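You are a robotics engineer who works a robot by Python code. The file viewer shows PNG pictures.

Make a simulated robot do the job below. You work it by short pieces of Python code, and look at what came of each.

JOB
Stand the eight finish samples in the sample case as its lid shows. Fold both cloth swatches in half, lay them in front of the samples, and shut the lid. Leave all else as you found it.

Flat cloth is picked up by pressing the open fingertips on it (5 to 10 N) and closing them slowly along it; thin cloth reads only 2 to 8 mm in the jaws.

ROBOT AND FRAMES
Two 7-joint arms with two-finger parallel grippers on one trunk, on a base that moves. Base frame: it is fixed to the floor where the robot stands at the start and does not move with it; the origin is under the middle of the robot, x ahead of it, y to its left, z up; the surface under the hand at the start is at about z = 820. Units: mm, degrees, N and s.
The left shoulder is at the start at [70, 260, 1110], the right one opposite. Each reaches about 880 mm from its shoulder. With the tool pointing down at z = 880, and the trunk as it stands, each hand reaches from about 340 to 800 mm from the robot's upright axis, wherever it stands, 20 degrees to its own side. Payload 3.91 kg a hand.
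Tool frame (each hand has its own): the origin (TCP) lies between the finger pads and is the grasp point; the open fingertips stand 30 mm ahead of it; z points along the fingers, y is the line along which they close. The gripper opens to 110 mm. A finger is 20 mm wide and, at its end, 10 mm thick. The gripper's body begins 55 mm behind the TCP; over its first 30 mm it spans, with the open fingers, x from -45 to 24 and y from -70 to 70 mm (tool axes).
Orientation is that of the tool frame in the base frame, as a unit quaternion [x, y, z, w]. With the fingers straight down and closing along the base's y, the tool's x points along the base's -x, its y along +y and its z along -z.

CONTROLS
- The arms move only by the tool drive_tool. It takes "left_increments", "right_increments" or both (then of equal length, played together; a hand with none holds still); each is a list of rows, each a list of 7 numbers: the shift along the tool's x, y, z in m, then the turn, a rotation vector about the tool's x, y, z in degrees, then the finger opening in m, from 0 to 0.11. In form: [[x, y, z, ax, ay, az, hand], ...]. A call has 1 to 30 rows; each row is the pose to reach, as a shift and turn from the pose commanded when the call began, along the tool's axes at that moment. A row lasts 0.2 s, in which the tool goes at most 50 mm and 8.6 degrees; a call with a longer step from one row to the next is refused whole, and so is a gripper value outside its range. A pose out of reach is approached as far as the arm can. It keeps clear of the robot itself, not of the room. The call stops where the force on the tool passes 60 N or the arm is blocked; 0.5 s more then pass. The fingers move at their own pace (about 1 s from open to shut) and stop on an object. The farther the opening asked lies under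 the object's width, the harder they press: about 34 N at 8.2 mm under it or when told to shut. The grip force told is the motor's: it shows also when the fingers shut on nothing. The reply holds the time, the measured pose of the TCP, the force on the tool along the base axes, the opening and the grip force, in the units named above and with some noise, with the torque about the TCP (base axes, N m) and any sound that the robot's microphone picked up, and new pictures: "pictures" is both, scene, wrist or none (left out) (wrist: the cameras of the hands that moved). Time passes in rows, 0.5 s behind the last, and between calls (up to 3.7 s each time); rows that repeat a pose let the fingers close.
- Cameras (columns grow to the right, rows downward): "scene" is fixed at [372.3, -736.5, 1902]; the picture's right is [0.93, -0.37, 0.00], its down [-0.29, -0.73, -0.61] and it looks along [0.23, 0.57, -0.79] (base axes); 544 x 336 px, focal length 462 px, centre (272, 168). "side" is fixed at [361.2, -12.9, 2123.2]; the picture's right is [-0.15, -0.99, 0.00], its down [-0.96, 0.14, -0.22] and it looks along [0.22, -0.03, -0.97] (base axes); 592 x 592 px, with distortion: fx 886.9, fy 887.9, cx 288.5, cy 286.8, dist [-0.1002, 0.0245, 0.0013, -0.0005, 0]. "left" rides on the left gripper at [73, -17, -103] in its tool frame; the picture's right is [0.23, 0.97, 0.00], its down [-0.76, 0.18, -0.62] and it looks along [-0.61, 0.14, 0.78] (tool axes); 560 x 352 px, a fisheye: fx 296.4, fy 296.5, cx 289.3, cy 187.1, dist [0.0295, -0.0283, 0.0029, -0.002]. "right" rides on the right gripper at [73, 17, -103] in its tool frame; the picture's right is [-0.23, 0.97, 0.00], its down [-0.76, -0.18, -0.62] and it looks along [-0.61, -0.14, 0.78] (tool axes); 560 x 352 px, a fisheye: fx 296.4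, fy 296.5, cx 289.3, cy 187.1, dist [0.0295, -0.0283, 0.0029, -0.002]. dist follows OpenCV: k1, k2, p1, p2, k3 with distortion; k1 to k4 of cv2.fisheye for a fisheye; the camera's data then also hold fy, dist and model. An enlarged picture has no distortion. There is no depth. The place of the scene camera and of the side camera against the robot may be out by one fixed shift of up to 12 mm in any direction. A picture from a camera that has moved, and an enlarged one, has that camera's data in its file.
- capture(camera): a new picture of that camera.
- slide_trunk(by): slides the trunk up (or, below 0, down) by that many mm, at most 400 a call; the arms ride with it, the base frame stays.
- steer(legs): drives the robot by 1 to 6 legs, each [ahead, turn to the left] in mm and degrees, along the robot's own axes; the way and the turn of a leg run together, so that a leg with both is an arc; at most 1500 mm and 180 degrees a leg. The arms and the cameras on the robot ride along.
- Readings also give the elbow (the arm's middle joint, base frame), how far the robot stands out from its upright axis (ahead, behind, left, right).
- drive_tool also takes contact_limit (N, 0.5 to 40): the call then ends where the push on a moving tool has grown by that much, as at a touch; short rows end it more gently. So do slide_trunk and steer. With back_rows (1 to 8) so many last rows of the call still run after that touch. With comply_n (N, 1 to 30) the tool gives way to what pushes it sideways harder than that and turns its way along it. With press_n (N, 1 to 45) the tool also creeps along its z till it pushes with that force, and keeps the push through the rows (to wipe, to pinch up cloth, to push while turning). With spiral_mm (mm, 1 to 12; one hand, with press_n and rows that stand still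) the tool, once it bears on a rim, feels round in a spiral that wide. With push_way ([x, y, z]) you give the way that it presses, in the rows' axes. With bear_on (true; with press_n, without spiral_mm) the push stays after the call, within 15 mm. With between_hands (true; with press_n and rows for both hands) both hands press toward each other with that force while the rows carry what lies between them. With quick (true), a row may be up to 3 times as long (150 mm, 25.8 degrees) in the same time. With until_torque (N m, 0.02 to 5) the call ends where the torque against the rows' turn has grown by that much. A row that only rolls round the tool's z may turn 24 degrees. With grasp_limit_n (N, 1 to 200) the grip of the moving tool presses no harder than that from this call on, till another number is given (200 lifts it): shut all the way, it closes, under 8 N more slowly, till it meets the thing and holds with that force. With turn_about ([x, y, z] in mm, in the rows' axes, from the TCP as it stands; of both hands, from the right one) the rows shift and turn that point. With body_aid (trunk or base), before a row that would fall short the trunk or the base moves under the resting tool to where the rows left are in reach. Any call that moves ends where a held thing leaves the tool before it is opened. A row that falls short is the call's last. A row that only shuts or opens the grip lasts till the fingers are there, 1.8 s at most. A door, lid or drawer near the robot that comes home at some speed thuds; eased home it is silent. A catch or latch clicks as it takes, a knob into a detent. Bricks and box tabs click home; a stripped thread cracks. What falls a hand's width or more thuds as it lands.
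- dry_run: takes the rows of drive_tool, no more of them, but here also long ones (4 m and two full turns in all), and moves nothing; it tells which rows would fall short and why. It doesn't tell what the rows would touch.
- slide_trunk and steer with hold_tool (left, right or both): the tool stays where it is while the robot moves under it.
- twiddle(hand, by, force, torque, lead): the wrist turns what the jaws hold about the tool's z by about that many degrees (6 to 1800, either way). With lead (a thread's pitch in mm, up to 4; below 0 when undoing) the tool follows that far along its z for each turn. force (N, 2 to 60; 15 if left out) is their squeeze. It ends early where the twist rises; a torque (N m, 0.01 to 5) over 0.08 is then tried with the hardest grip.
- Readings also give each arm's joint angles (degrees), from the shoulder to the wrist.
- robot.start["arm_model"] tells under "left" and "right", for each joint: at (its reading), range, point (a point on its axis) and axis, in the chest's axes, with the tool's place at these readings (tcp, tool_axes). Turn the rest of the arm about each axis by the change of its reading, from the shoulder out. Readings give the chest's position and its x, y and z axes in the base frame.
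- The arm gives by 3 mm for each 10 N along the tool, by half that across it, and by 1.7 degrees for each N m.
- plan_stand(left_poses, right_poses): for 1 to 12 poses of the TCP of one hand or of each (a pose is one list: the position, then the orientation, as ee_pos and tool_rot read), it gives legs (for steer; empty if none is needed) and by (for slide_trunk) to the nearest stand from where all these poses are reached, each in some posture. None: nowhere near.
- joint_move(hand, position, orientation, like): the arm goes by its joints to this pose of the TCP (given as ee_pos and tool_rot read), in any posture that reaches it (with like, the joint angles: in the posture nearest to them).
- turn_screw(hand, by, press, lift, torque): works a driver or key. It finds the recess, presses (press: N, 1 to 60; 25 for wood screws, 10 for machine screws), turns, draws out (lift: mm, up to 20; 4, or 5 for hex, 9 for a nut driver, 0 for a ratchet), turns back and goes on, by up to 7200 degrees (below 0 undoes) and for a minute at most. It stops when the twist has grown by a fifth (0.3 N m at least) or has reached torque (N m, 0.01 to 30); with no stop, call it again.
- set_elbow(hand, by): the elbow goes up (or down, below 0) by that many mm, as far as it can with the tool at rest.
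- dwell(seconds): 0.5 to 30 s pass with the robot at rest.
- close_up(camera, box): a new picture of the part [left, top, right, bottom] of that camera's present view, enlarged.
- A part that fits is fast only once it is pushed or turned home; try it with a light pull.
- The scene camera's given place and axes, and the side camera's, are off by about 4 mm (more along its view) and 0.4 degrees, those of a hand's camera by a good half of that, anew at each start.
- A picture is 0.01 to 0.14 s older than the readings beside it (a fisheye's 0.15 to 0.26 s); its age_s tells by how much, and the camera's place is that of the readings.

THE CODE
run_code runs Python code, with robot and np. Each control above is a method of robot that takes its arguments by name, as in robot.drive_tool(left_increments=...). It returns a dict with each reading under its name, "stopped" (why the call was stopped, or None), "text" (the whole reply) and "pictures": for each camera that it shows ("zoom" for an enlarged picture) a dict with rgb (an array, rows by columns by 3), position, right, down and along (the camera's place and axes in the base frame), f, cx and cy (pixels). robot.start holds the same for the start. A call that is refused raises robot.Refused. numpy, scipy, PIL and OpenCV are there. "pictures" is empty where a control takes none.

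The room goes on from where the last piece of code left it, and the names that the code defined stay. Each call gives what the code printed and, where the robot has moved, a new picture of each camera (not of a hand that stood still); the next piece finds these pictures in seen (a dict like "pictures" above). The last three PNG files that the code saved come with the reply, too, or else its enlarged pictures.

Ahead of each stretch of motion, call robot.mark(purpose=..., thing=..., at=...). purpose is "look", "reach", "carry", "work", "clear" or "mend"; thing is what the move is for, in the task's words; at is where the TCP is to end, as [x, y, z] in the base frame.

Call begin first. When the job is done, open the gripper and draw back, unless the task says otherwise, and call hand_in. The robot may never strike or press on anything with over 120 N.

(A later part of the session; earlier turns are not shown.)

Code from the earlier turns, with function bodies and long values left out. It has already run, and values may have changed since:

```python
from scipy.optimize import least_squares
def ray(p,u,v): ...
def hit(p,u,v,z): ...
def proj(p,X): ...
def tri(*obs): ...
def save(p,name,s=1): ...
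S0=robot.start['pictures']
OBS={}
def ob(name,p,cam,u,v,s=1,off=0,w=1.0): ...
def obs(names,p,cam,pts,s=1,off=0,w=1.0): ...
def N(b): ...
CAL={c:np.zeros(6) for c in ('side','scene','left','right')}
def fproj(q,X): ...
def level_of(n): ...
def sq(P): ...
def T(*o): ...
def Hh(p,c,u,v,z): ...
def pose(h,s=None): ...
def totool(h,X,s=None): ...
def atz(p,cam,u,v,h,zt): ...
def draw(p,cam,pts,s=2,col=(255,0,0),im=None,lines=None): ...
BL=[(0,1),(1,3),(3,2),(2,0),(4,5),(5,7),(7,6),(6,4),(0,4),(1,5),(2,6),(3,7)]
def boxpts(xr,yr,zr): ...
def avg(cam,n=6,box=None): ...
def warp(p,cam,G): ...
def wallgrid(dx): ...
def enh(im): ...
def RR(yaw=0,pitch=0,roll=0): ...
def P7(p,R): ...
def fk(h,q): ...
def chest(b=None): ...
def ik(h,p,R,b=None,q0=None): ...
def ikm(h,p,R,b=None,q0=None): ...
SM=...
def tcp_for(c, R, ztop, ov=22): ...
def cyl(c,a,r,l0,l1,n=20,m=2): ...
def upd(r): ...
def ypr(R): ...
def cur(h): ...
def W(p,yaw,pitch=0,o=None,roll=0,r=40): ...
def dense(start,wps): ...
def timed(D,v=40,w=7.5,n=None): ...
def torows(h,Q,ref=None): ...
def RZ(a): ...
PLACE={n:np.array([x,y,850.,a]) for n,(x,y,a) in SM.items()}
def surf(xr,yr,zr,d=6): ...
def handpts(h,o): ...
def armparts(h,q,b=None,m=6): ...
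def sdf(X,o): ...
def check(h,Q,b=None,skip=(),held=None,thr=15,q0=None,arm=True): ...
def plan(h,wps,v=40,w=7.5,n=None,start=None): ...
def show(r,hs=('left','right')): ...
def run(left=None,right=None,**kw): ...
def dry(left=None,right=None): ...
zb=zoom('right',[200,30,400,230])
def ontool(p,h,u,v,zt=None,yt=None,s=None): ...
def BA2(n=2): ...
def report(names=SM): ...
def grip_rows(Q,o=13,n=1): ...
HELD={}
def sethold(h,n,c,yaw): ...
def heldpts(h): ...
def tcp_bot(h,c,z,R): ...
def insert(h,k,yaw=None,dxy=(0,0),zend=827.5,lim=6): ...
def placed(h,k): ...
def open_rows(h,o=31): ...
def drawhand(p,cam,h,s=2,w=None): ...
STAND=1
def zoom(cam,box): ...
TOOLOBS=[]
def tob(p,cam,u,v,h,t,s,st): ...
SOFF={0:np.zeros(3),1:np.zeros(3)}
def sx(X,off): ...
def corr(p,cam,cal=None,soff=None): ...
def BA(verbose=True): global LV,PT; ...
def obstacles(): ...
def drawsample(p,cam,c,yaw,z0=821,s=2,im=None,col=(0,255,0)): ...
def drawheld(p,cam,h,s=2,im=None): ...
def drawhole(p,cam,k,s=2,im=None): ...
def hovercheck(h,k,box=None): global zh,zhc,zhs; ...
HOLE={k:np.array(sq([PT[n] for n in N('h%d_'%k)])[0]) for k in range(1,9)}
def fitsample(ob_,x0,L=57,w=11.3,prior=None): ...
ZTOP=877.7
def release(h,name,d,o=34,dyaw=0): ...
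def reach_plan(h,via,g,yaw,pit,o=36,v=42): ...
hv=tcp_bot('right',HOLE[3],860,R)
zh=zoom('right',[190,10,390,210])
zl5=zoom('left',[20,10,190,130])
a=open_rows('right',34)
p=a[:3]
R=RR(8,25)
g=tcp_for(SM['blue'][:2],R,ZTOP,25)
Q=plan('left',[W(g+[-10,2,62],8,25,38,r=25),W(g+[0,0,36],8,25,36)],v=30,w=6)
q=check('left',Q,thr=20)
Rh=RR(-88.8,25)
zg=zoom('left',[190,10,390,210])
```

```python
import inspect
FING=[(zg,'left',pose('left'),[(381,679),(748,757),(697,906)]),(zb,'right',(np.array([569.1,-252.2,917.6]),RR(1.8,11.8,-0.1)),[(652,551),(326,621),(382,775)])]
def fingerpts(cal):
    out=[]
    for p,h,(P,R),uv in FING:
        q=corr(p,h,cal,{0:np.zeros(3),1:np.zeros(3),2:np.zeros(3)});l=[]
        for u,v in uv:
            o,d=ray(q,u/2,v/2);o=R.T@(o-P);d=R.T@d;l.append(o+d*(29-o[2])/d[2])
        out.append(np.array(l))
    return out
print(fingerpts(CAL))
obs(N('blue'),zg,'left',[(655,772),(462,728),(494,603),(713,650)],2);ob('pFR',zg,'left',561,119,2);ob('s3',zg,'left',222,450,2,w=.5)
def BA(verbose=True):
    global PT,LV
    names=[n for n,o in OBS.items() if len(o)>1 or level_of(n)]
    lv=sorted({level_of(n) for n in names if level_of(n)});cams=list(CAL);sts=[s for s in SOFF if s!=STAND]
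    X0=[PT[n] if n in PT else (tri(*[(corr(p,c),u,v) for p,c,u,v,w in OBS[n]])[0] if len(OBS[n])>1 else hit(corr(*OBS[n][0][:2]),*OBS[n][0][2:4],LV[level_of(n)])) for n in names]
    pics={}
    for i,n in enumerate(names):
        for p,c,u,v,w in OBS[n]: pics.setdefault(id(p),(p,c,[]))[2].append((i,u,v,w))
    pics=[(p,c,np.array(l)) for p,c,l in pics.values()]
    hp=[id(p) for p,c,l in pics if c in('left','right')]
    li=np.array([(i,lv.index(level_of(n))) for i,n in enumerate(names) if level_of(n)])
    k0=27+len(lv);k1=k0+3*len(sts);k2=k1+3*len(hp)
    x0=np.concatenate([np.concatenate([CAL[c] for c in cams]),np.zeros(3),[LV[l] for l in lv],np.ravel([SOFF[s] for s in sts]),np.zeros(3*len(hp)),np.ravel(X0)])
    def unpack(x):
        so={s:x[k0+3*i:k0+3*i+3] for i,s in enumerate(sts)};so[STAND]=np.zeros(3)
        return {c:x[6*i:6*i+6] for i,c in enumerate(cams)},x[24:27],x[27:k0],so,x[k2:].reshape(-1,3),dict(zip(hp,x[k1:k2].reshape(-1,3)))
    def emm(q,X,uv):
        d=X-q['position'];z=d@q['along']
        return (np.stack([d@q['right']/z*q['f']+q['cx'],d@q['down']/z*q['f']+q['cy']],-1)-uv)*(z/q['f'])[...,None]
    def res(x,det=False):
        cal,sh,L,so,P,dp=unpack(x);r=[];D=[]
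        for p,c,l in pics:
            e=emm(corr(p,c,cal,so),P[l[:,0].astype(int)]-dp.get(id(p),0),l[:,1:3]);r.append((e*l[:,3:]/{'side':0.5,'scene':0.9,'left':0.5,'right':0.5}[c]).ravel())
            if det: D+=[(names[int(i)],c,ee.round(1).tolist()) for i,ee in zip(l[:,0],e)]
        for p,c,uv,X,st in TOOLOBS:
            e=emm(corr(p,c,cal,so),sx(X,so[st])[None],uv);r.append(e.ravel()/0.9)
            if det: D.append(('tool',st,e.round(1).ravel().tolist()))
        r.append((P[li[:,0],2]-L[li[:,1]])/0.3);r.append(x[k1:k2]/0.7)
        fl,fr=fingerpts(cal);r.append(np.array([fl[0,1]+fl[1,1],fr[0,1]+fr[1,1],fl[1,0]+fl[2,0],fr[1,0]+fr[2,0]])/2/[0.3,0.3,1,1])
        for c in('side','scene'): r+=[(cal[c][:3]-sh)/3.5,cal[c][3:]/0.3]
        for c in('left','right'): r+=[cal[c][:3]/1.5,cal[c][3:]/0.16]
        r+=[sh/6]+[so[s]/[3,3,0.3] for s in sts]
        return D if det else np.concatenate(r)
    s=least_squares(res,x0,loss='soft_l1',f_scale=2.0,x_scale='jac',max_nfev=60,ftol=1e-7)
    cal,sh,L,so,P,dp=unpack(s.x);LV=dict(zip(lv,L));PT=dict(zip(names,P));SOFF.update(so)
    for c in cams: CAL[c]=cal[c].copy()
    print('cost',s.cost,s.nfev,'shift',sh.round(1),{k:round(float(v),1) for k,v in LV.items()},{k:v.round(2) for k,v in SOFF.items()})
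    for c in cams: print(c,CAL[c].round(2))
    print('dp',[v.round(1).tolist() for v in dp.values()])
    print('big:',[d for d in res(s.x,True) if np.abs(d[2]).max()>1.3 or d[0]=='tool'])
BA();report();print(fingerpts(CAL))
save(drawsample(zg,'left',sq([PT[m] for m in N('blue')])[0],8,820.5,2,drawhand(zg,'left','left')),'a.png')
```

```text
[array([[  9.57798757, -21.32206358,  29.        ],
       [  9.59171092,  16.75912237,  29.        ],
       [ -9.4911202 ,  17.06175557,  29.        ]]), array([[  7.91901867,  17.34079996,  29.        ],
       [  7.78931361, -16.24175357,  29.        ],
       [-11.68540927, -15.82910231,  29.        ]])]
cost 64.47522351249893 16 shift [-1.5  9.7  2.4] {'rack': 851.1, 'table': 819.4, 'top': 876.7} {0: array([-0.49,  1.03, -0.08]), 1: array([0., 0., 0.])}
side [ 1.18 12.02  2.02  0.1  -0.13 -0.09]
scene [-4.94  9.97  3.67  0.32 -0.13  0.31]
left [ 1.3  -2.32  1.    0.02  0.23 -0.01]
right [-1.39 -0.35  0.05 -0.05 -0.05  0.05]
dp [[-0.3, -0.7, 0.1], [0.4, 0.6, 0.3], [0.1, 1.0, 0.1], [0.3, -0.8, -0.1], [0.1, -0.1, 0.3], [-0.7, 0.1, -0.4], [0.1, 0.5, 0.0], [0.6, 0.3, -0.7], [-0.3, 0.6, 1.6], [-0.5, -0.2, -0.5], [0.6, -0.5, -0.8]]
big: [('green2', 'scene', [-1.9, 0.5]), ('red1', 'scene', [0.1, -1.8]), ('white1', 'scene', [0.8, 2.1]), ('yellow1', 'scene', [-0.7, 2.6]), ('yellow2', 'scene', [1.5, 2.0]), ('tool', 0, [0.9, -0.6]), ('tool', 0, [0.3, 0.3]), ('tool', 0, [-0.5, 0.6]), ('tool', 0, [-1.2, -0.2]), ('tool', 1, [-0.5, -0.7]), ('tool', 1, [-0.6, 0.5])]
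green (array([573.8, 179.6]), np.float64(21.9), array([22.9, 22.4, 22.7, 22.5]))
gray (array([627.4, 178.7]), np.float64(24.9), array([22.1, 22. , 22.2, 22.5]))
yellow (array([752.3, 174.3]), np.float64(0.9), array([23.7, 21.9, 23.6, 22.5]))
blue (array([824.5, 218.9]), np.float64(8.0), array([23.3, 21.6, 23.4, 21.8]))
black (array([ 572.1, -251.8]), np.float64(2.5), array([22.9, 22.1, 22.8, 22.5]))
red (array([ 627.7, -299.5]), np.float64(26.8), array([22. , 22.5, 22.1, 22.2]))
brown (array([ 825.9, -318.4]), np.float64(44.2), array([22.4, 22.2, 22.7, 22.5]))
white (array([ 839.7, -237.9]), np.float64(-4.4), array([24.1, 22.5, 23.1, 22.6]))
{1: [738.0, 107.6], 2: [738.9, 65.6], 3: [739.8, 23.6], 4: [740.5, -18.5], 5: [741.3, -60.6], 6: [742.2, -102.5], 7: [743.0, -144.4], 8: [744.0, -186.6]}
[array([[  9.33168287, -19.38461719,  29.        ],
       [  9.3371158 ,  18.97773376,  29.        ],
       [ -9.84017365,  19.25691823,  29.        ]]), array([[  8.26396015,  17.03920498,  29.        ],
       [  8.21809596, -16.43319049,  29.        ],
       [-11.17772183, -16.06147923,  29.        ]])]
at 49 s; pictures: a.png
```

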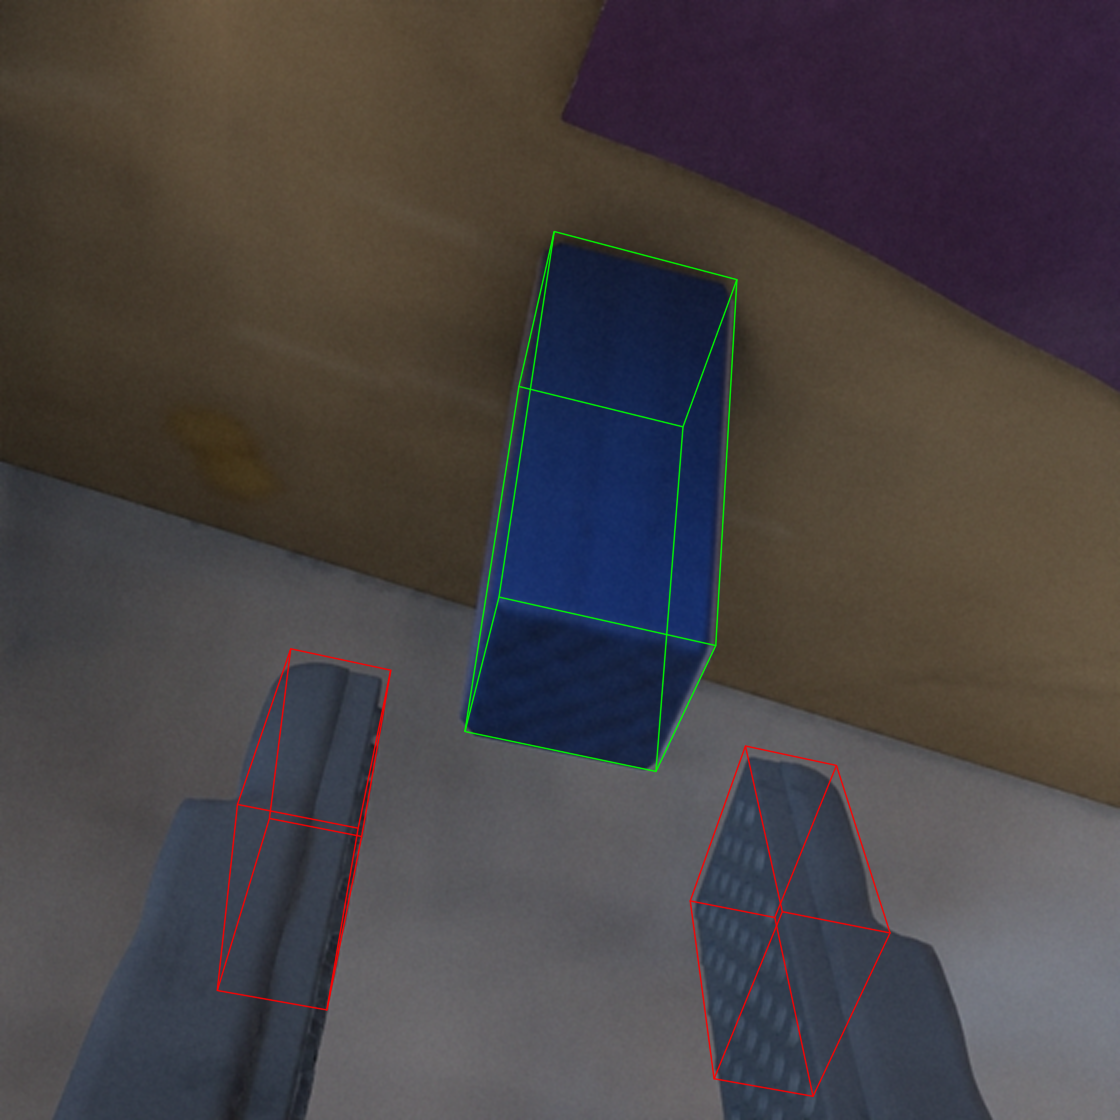

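```python
HOLE={k:np.array(sq([PT[n] for n in N('h%d_'%k)])[0]) for k in range(1,9)}
for n in('blue','yellow','green','gray'):
    c,a_,_=sq([PT[m] for m in N(n)]);PLACE[n][:2]=c;SM[n]=(c[0],c[1],a_)
HINGE=np.array([782.6,-39.5,859.]);ZTOP=877
R=RR(8,25);g=tcp_for(SM['blue'][:2],R,ZTOP,25)
Q=plan('left',[W(g,8,25,36)],v=13)
r=run(left=grip_rows(np.vstack([Q,Q[-1:]])))
def sethold(h,n,c,yaw):
    P,R=pose(h);b=R.T@(np.array([c[0],c[1],820.])-P);b[1]=0;HELD[h]=dict(n=n,b=b,A=R.T@RZ(yaw))
    PLACE.pop(n,None);print('bottom in tool',HELD[h]['b'].round(1))
sethold('left','blue',np.array(SM['blue'][:2]),cur('left')[3])
zg=zoom('left',[190,10,390,210]);save(drawheld(zg,'left','left'),'a.png')
R=RR(-88.8,25);hv=tcp_bot('left',HOLE[7],860,R);p=pose('left')[0]
Q=plan('left',[W(p+[-14,4,80],6,25,13,r=25),W((695,190,968),-45,25,r=60),W((695,-70,958),-88.8,25,r=60),W(hv+[-3,0,30],-88.8,25,r=14),W(hv,-88.8,25)],v=40)
check('left',Q,held=heldpts('left'),thr=22);dry(left=Q)
```

```text
t 51.1 stopped: None
  left [816.5, 218.3, 879.1] [ 8. 25. -0.] F [0.1, 0.1, 0.3] w 23.2 gf 33.9 q [104.4, 23.5, -113.9, 86.9, -64.5, -9.6, 161.2]
  ["left joints allow a turn about the tool's z of: [340.0, -10.0]"]
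bottom in tool [17.7  0.  56.9]
left rows 20 joint margin (10, 7, 1) near: {('body', 'lidL'): (20.4, 0), ('held', 'table'): (16.0, 0), ('held', 'rack'): (8.0, 19), ('held', 'black'): (20.0, 19), ('tip', 'black'): (20.3, 19), ('held', 'caseB'): (20.7, 19)}
every row is in reach
at 51 s; pictures: scene, left, side, a.png
```

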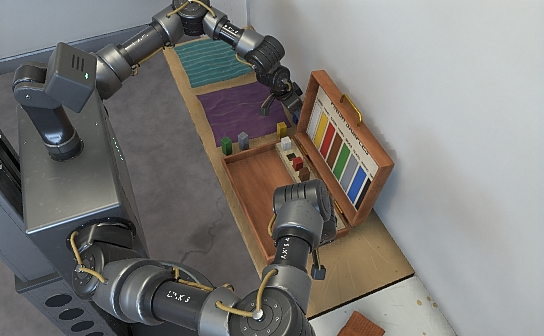

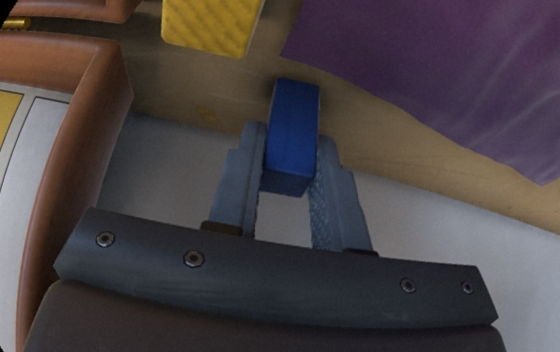

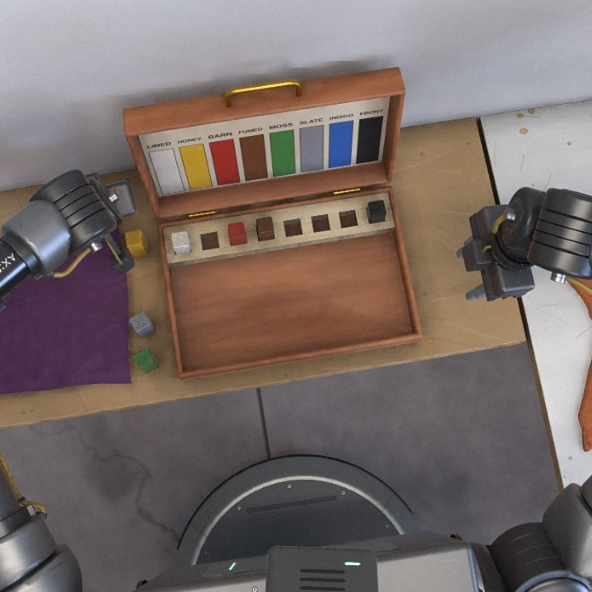

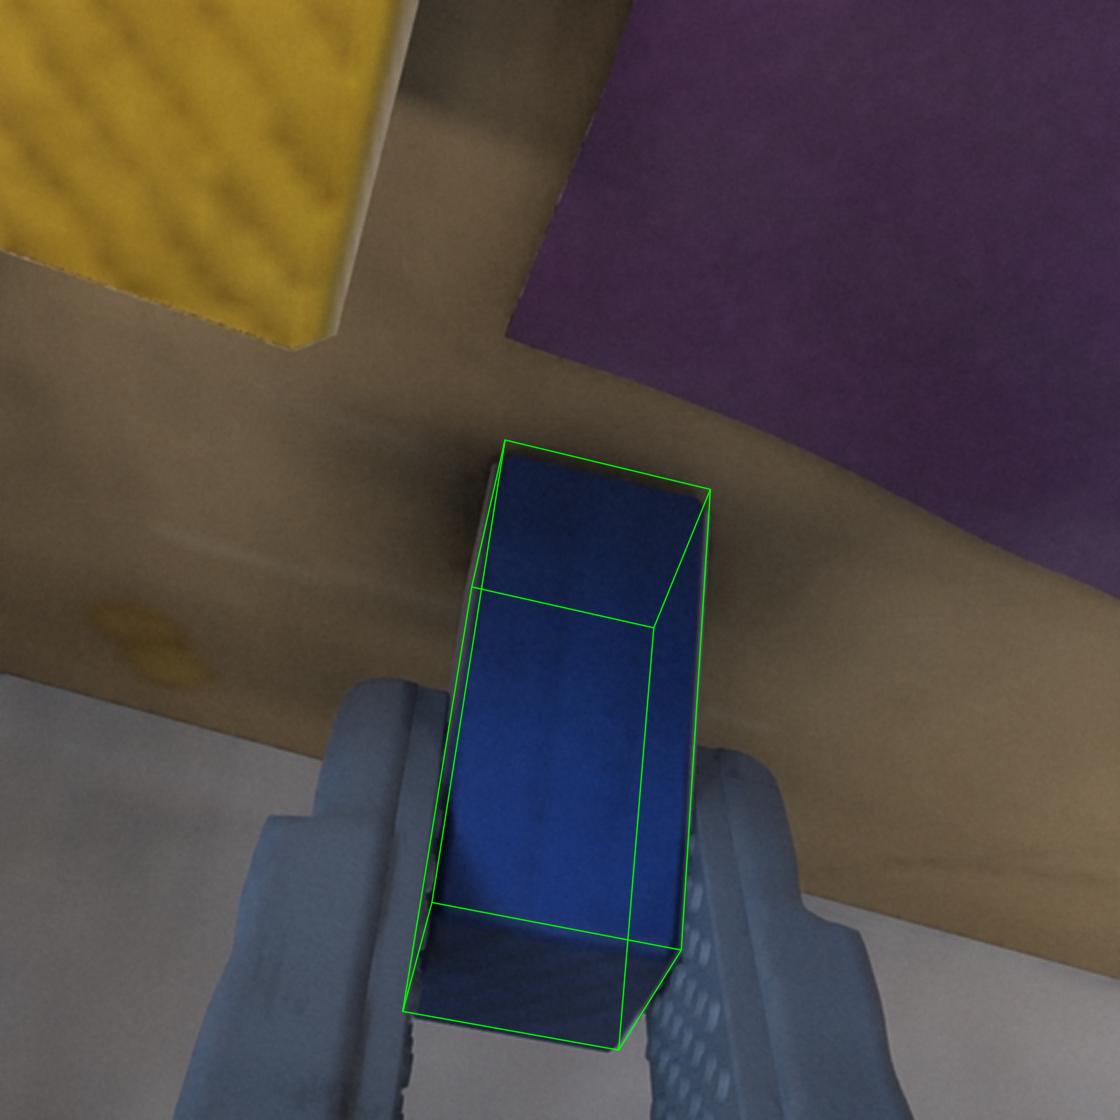

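```python
robot.mark(purpose='carry',thing='indigo finish sample',at=[float(v) for v in tcp_bot('left',HOLE[7],830,R)])
r=run(left=Q)
hovercheck('left',7)
```

```text
t 55.7 stopped: None
  left [742.3, -137.6, 918.8] [-88.8  24.9  -0. ] F [0.0, 0.1, -0.1] w 23.2 gf 33.6 q [104.4, -10.2, -110.6, 59.9, -49.6, 29.3, 84.0]
  ["left joints allow a turn about the tool's z of: [290.0, -110.0]"]
bottom [ 742.4 -145.5  859.7] hole [ 743.  -144.4]
at 56 s; pictures: scene, left, side, a.png, b.png
```

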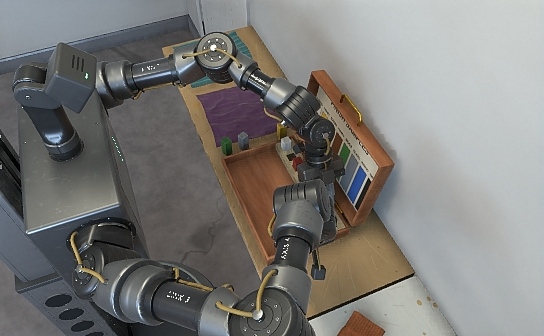

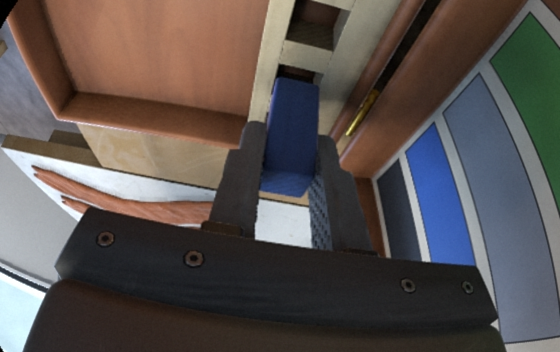

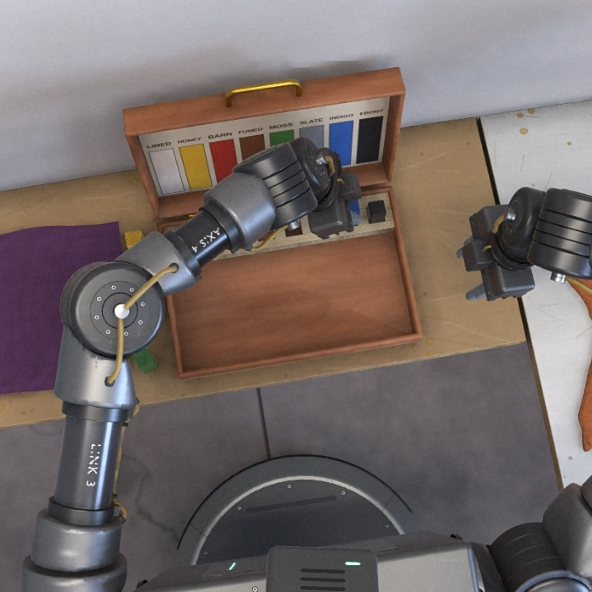

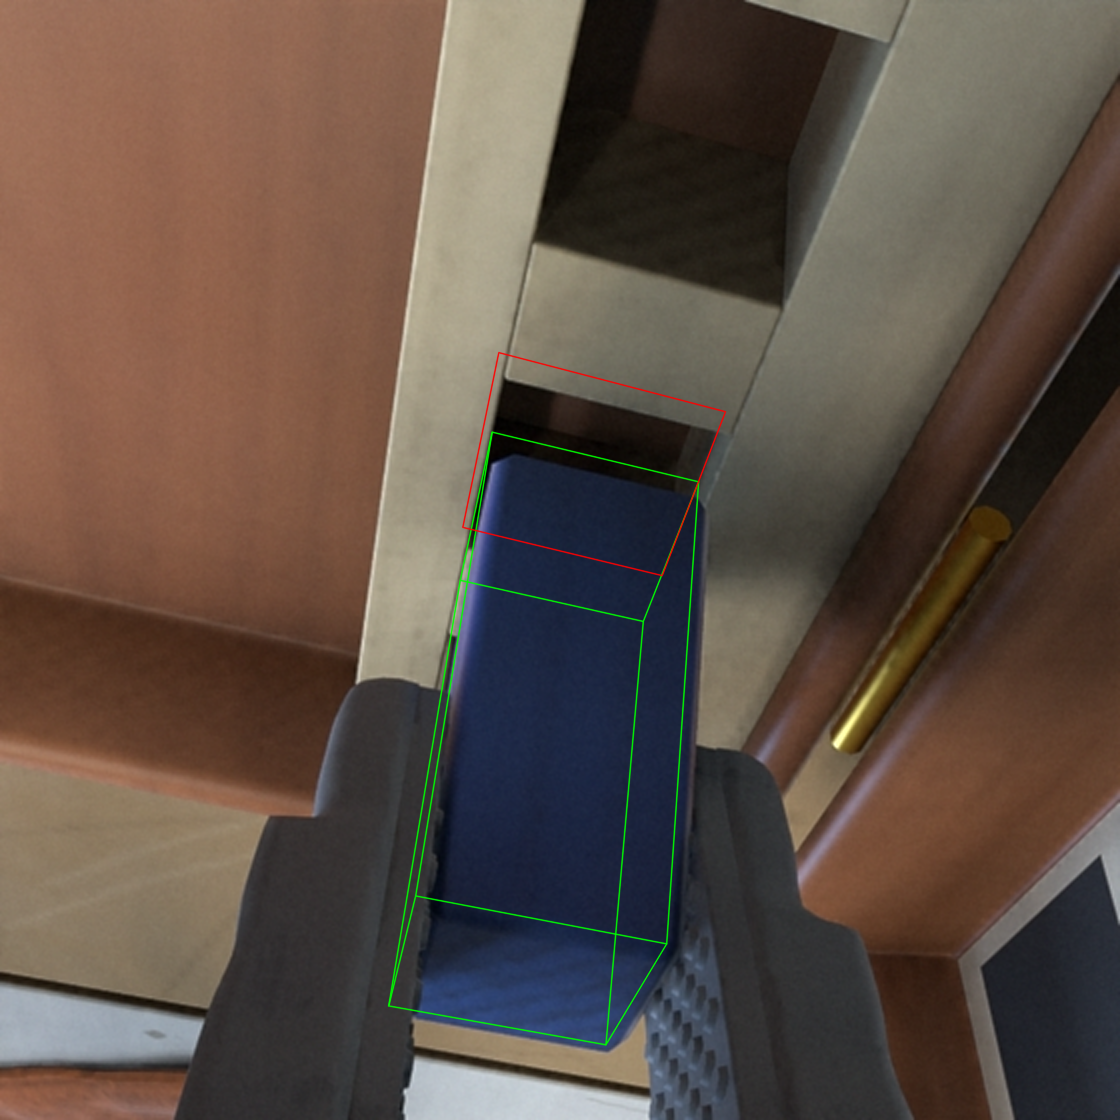

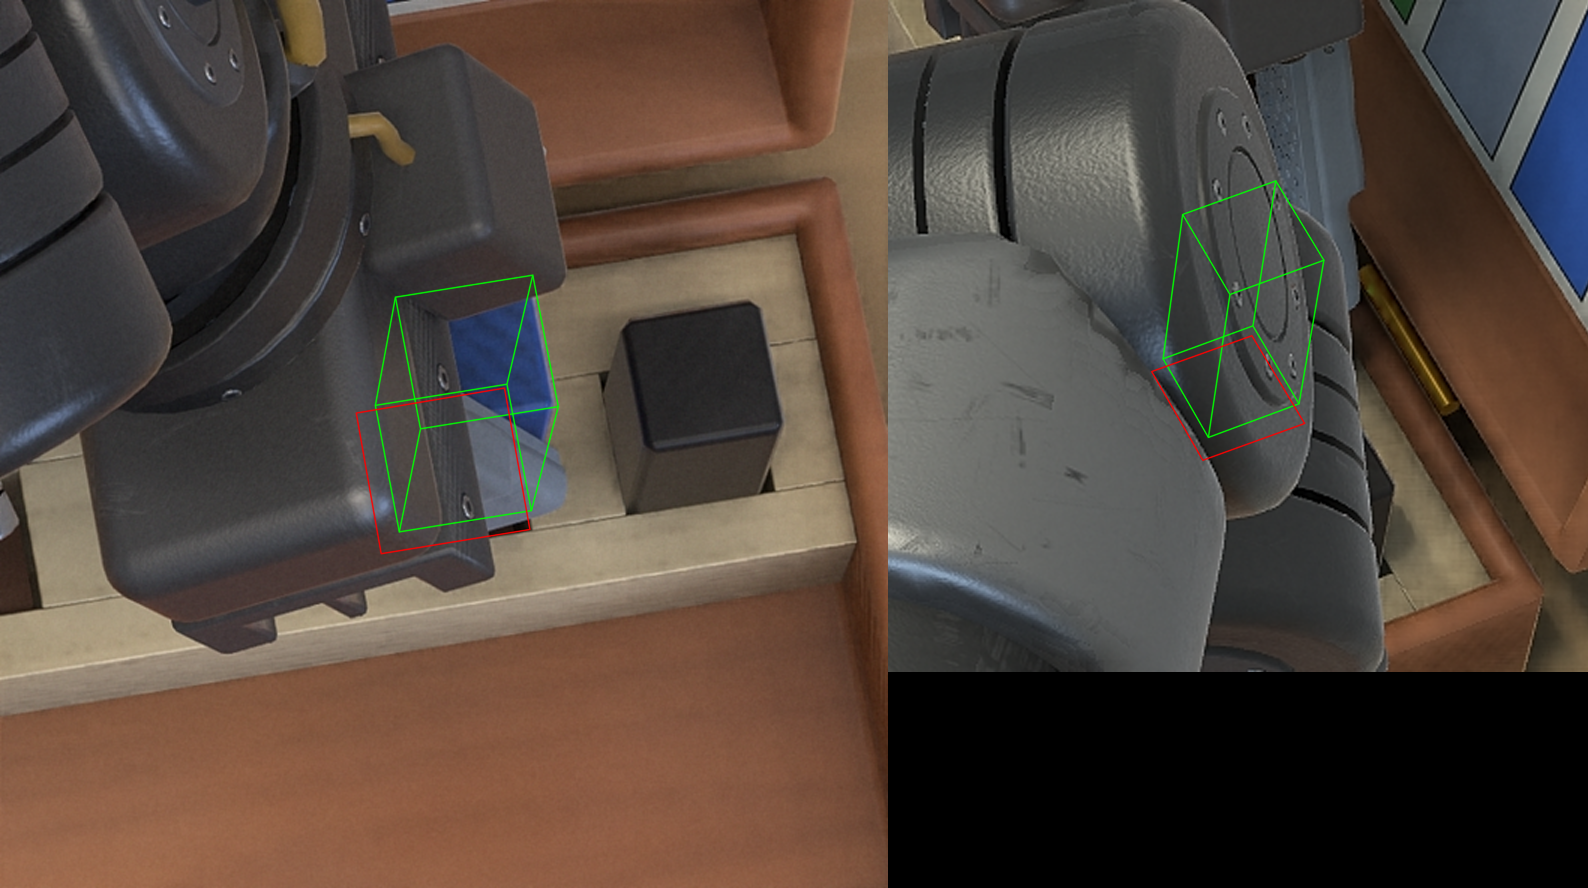

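```python
r=insert('left',7,dxy=(-0.3,-0.7),zend=827.5)
zh=zoom('left',[190,10,390,210]);save(zh,'a.png',1.2)
```

```text
t 57.5 stopped: None
  left [742.5, -136.6, 887.1] [-88.8  24.9  -0.2] F [0.0, -0.7, -0.2] w 23.2 gf 33.7 q [101.9, -10.3, -113.1, 60.4, -46.4, 27.6, 84.6]
  ["left joints allow a turn about the tool's z of: [280.0, -120.0]"]
bottom at [ 742.5 -144.5  828. ] hole [ 743.  -144.4]
at 58 s; pictures: scene, left, side, a.png
```

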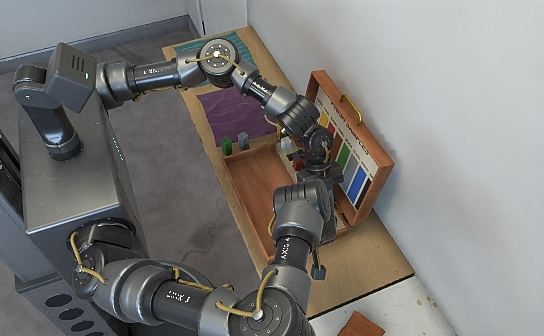

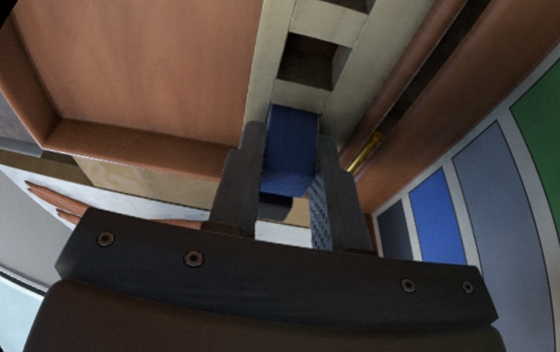

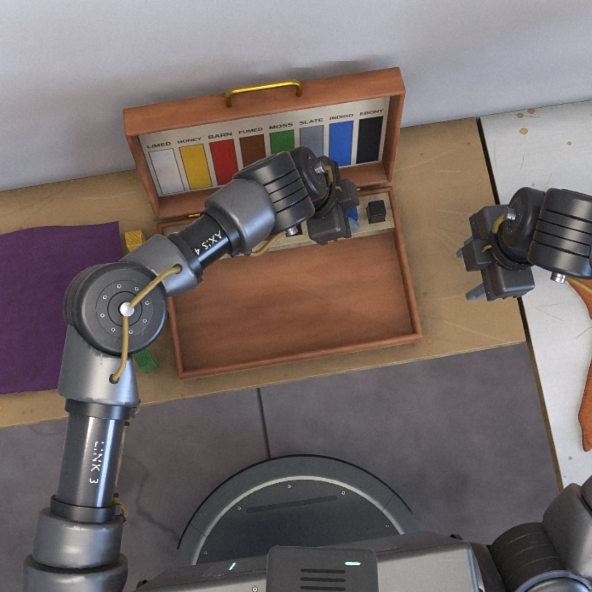

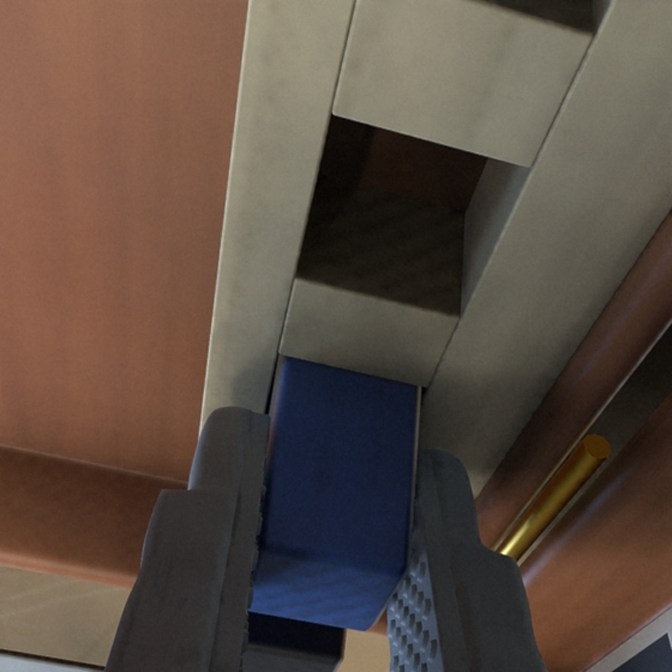

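```python
placed('left',7)
release('left','indigo finish sample',np.array([-4,10,42]))
yw=SM['gray'][2]-90;R=RR(yw,20);g=tcp_for(SM['gray'][:2],R,ZTOP,25)
Q=reach_plan('left',[W((690,-20,948),-80,22,34,r=70)],g,yw,20,34)
check('left',Q[:-1],thr=20);dry(left=Q)
```

```text
t 59.2 stopped: None
  left [738.5, -126.3, 928.7] [-88.9  25.   -0.1] F [0.0, 0.0, 0.0] w 34.0 gf 0.0 q [106.0, -7.9, -110.2, 64.0, -49.2, 28.8, 85.6]
  ["left joints allow a turn about the tool's z of: [290.0, -110.0]"]
left rows 14 joint margin (19, 2, 0) near: {('tip', 'green'): (10.6, 13), ('tip', 'gray'): (6.0, 13), ('finger', 'green'): (4.5, 12), ('finger', 'gray'): (6.0, 13), ('tip', 'caseL'): (19.8, 12)}
every row is in reach
at 59 s; pictures: scene, left, side
```

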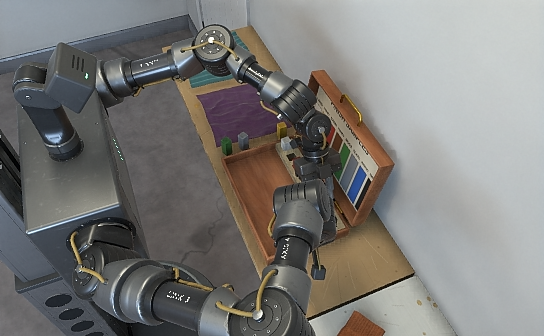

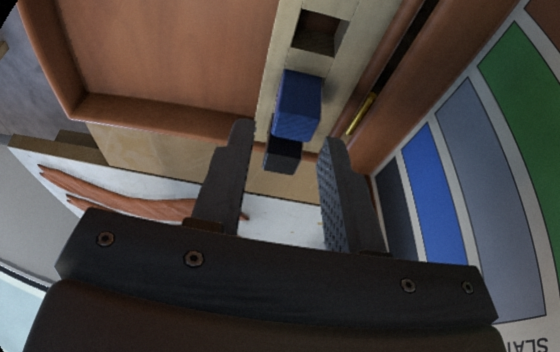

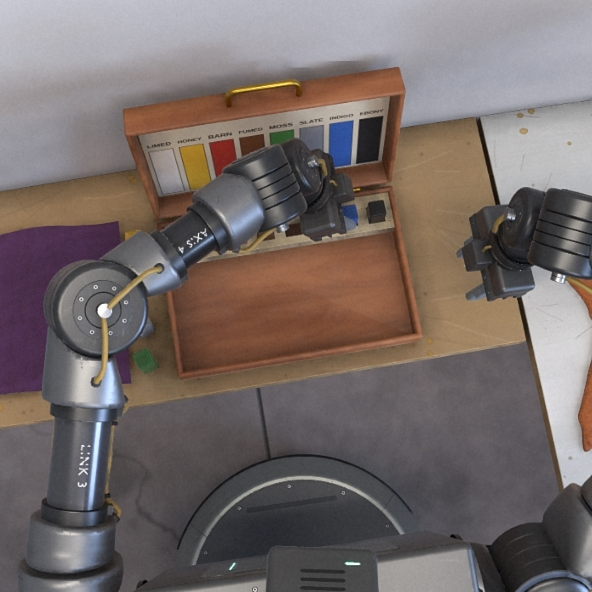

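```python
def reach_plan(h,via,g,yaw,pit,o=36,v=42):
    Q=plan(h,via+[W(g+[0,0,62],yaw,pit,o,r=24),W(g+[0,0,26],yaw,pit,o)],v=v)
    e=[W(g+[0,0,z],yaw,pit,o)[0] for z in(14,4,0,0)]
    return grip_rows(np.vstack([Q]+e))
g=tcp_for(SM['gray'][:2],R,ZTOP,24)
Q=reach_plan('left',[W((690,-20,948),-80,22,32,r=70)],g,yw,20,32)
check('left',Q[:-1],thr=20)
robot.mark(purpose='reach',thing='slate finish sample',at=[float(v) for v in g])
r=run(left=Q)
def campose(p,h):
    A0=np.stack([S0[h][k] for k in('right','down','along')],1);P0,R0=pose(h,robot.start);A=np.stack([p[k] for k in('right','down','along')],1)
    U,_,Vt=np.linalg.svd(A@A0.T@R0);R=U@Vt
    return p['position']-R@R0.T@(S0[h]['position']-P0),R
def drawheld(p,cam,h,s=2,im=None):
    P,R=campose(p,h) if cam==h else pose(h);H=HELD[h]
    return draw(p,cam,(boxpts((-11.3,11.3),(-11.3,11.3),(0,57))@H['A'].T+H['b'])@R.T+P,s,(0,255,0),im,BL)
sethold('left','gray',np.array(SM['gray'][:2]),cur('left')[3])
zg=zoom('left',[190,10,390,210]);save(drawheld(zg,'left','left'),'a.png')
R=RR(-88.8,20);hv=tcp_bot('left',HOLE[6],860,R);p=pose('left')[0]
Q=plan('left',[W(p+[0,0,84],yw,20,13,r=24),W((694,-40,958),-88.8,20,r=60),W(hv+[-3,0,30],-88.8,20,r=14),W(hv,-88.8,20)],v=40)
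check('left',Q,held=heldpts('left'),thr=22);dry(left=Q)
```

```text
left rows 15 joint margin (19, 2, 0) near: {('tip', 'green'): (11.6, 14), ('tip', 'gray'): (5.0, 14), ('finger', 'green'): (5.6, 14), ('finger', 'gray'): (5.0, 14)}
t 63.1 stopped: None
  left [624.4, 184.9, 881.7] [-65.1  19.9   0. ] F [-0.2, 0.2, 0.8] w 23.2 gf 34.0 q [107.6, 40.8, -110.9, 124.1, -55.9, -0.1, 107.6]
  ["left joints allow a turn about the tool's z of: [280.0, -60.0]"]
bottom in tool [14.6  0.  60.4]
left rows 12 joint margin (16, 2, 10) near: {('tip', 'green'): (16.9, 0), ('finger', 'green'): (18.1, 0), ('held', 'table'): (16.7, 0), ('held', 'rack'): (8.0, 11), ('held', 'blue'): (19.6, 10), ('tip', 'blue'): (21.2, 11), ('held', 'caseB'): (20.6, 11)}
every row is in reach
at 63 s; pictures: scene, left, side, a.png
```

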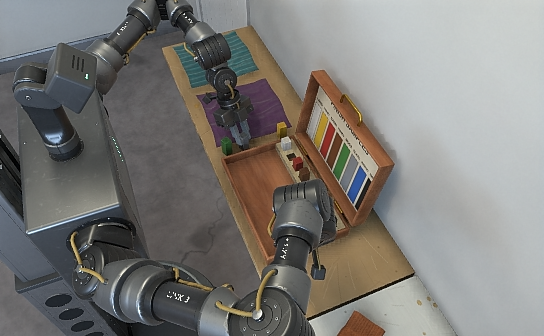

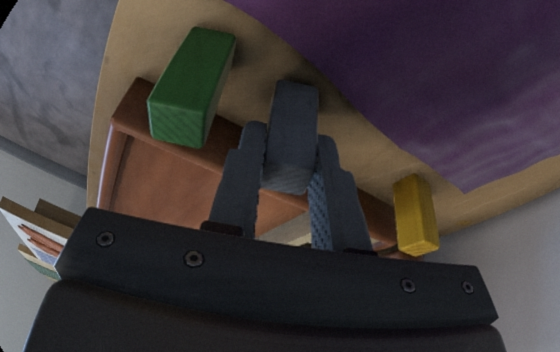

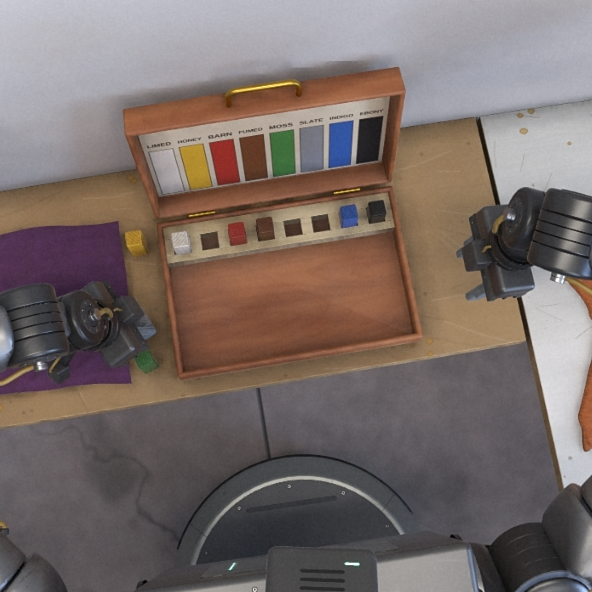

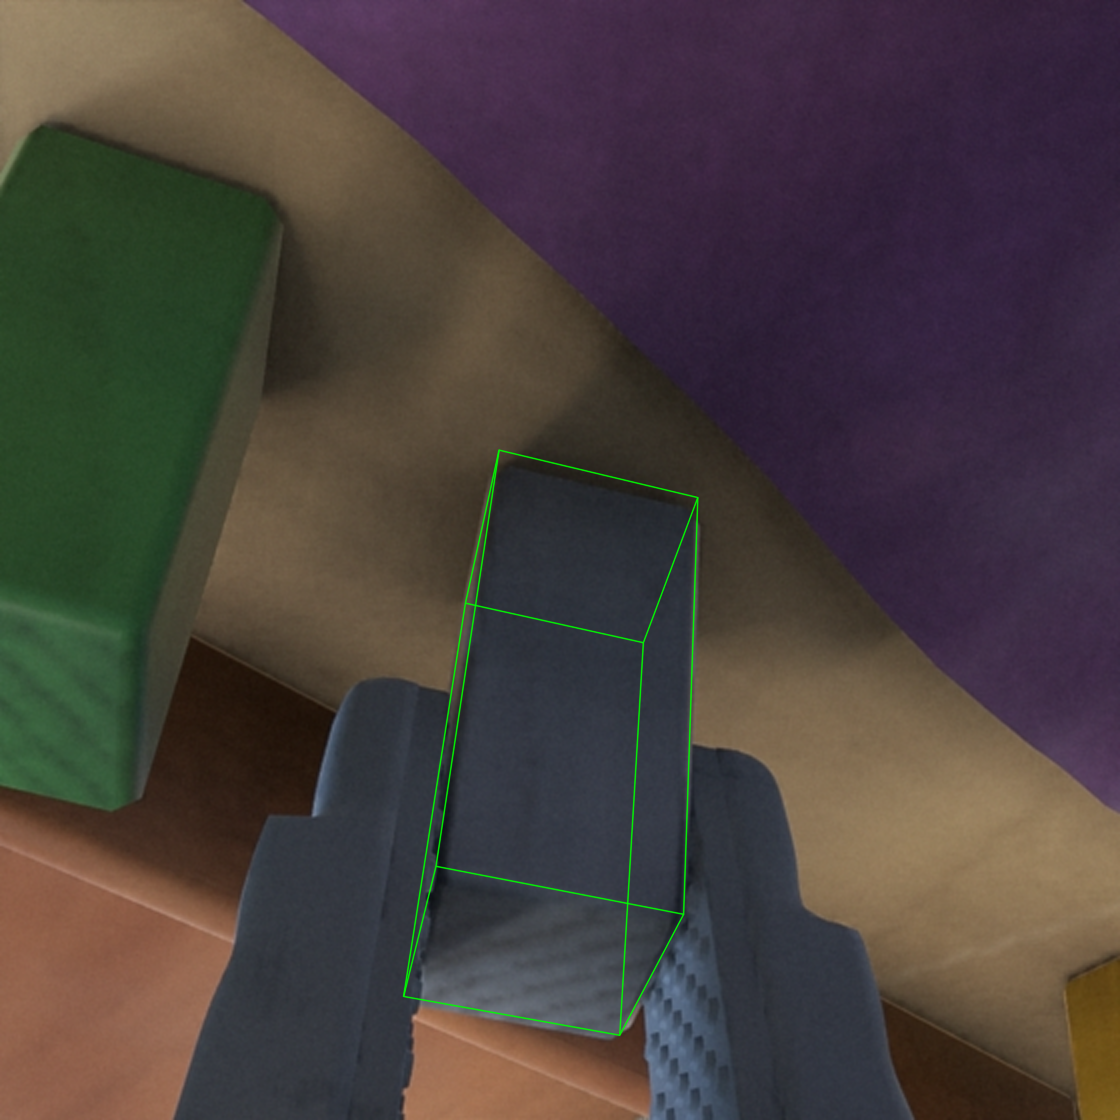

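```python
robot.mark(purpose='carry',thing='slate finish sample',at=[float(v) for v in tcp_bot('left',HOLE[6],828,R)])
r=run(left=Q)
hovercheck('left',6)
```

```text
t 65.9 stopped: None
  left [742.7, -95.4, 921.0] [-88.5  20.   -0.1] F [-0.1, 0.1, -0.2] w 23.0 gf 34.4 q [107.2, -7.1, -112.9, 64.8, -52.1, 30.0, 84.2]
  ["left joints allow a turn about the tool's z of: [280.0, -110.0]"]
bottom [ 742.8 -102.4  859.3] hole [ 742.2 -102.5]
at 66 s; pictures: scene, left, side, a.png, b.png
```

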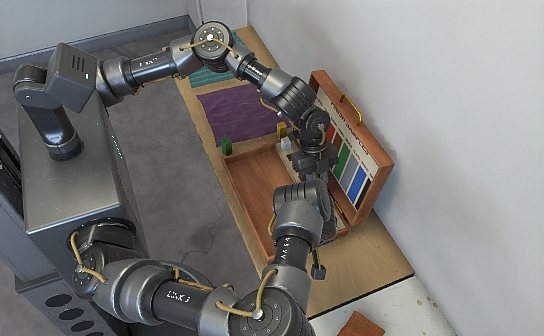

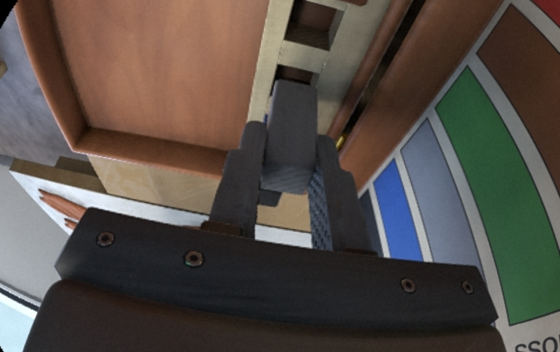

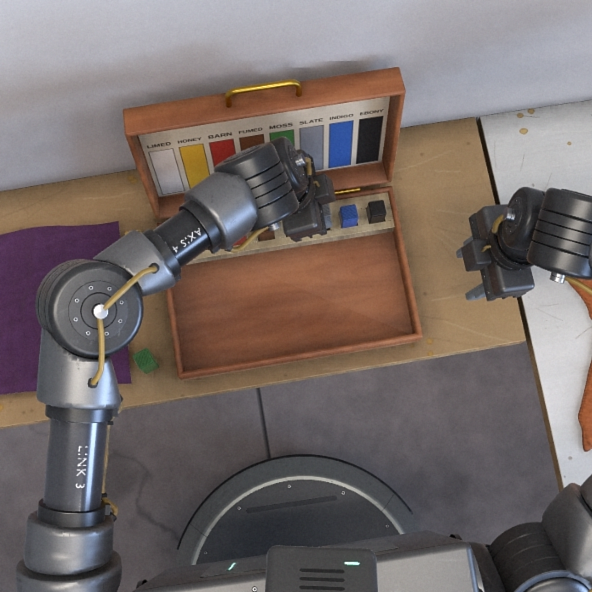

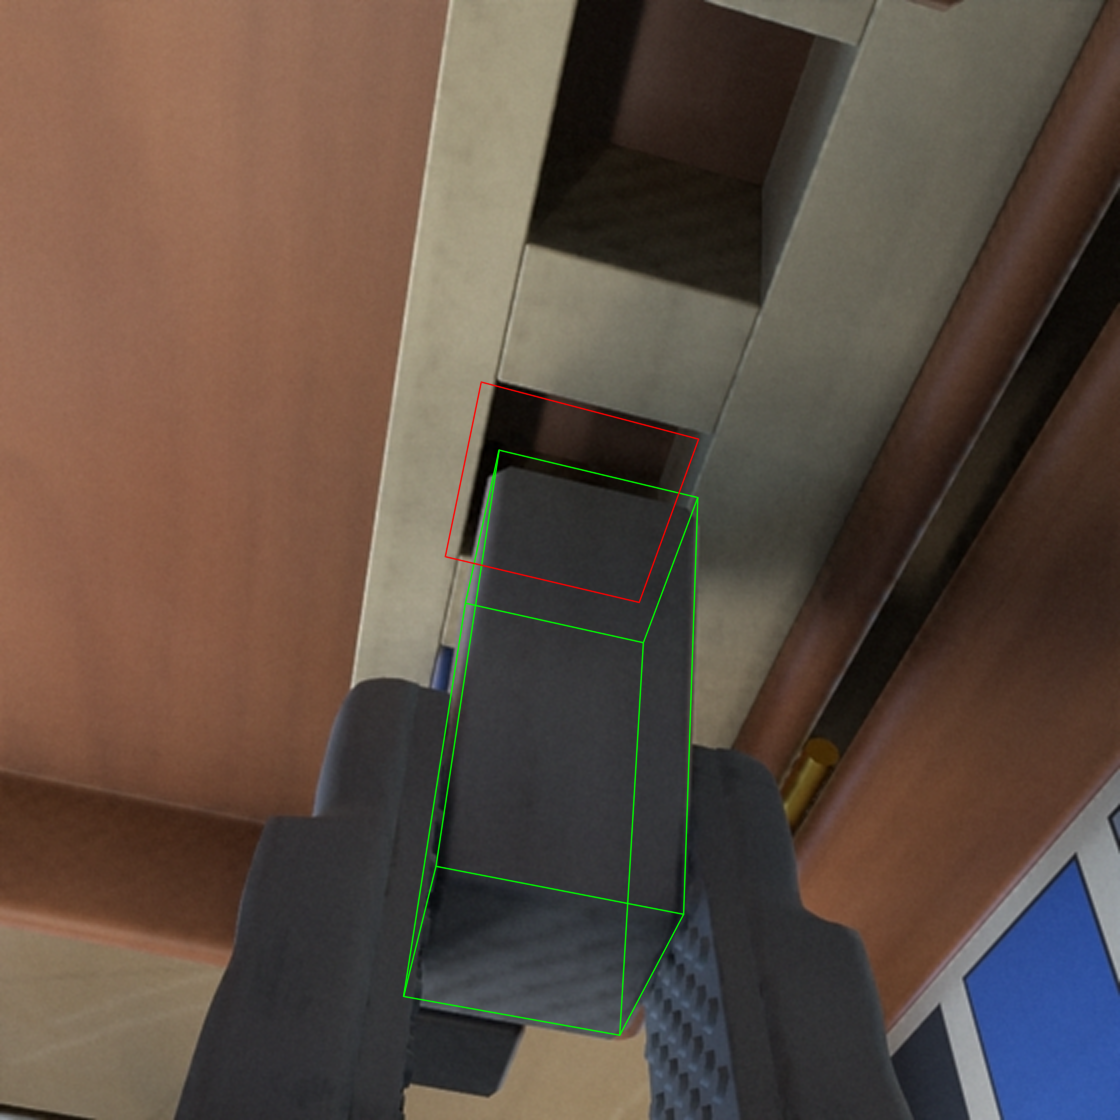

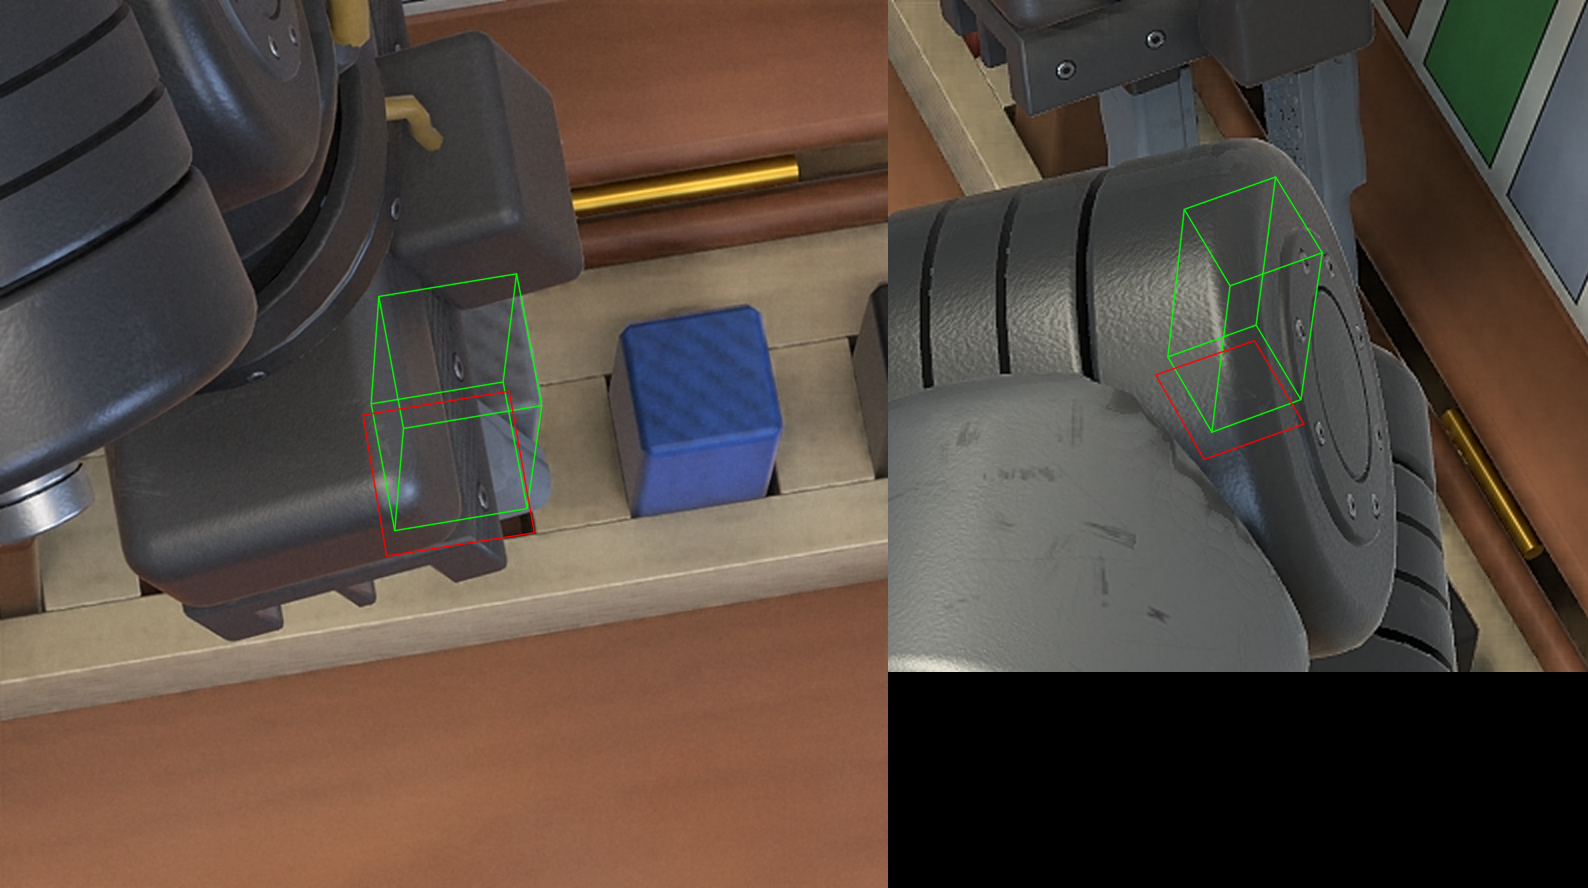

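```python
r=insert('left',6,dxy=(0,0.4),zend=827.3)
zh=zoom('left',[190,10,390,210]);save(zh,'a.png',1.2)
```

```text
t 67.8 stopped: None
  left [742.4, -95.7, 889.8] [-88.5  20.   -0.1] F [0.1, -0.1, 0.0] w 23.2 gf 34.0 q [104.0, -7.2, -113.6, 64.7, -50.9, 27.2, 83.6]
  ["left joints allow a turn about the tool's z of: [280.0, -110.0]"]
bottom at [ 742.5 -102.7  828.1] hole [ 742.2 -102.5]
at 68 s; pictures: scene, left, side, a.png
```

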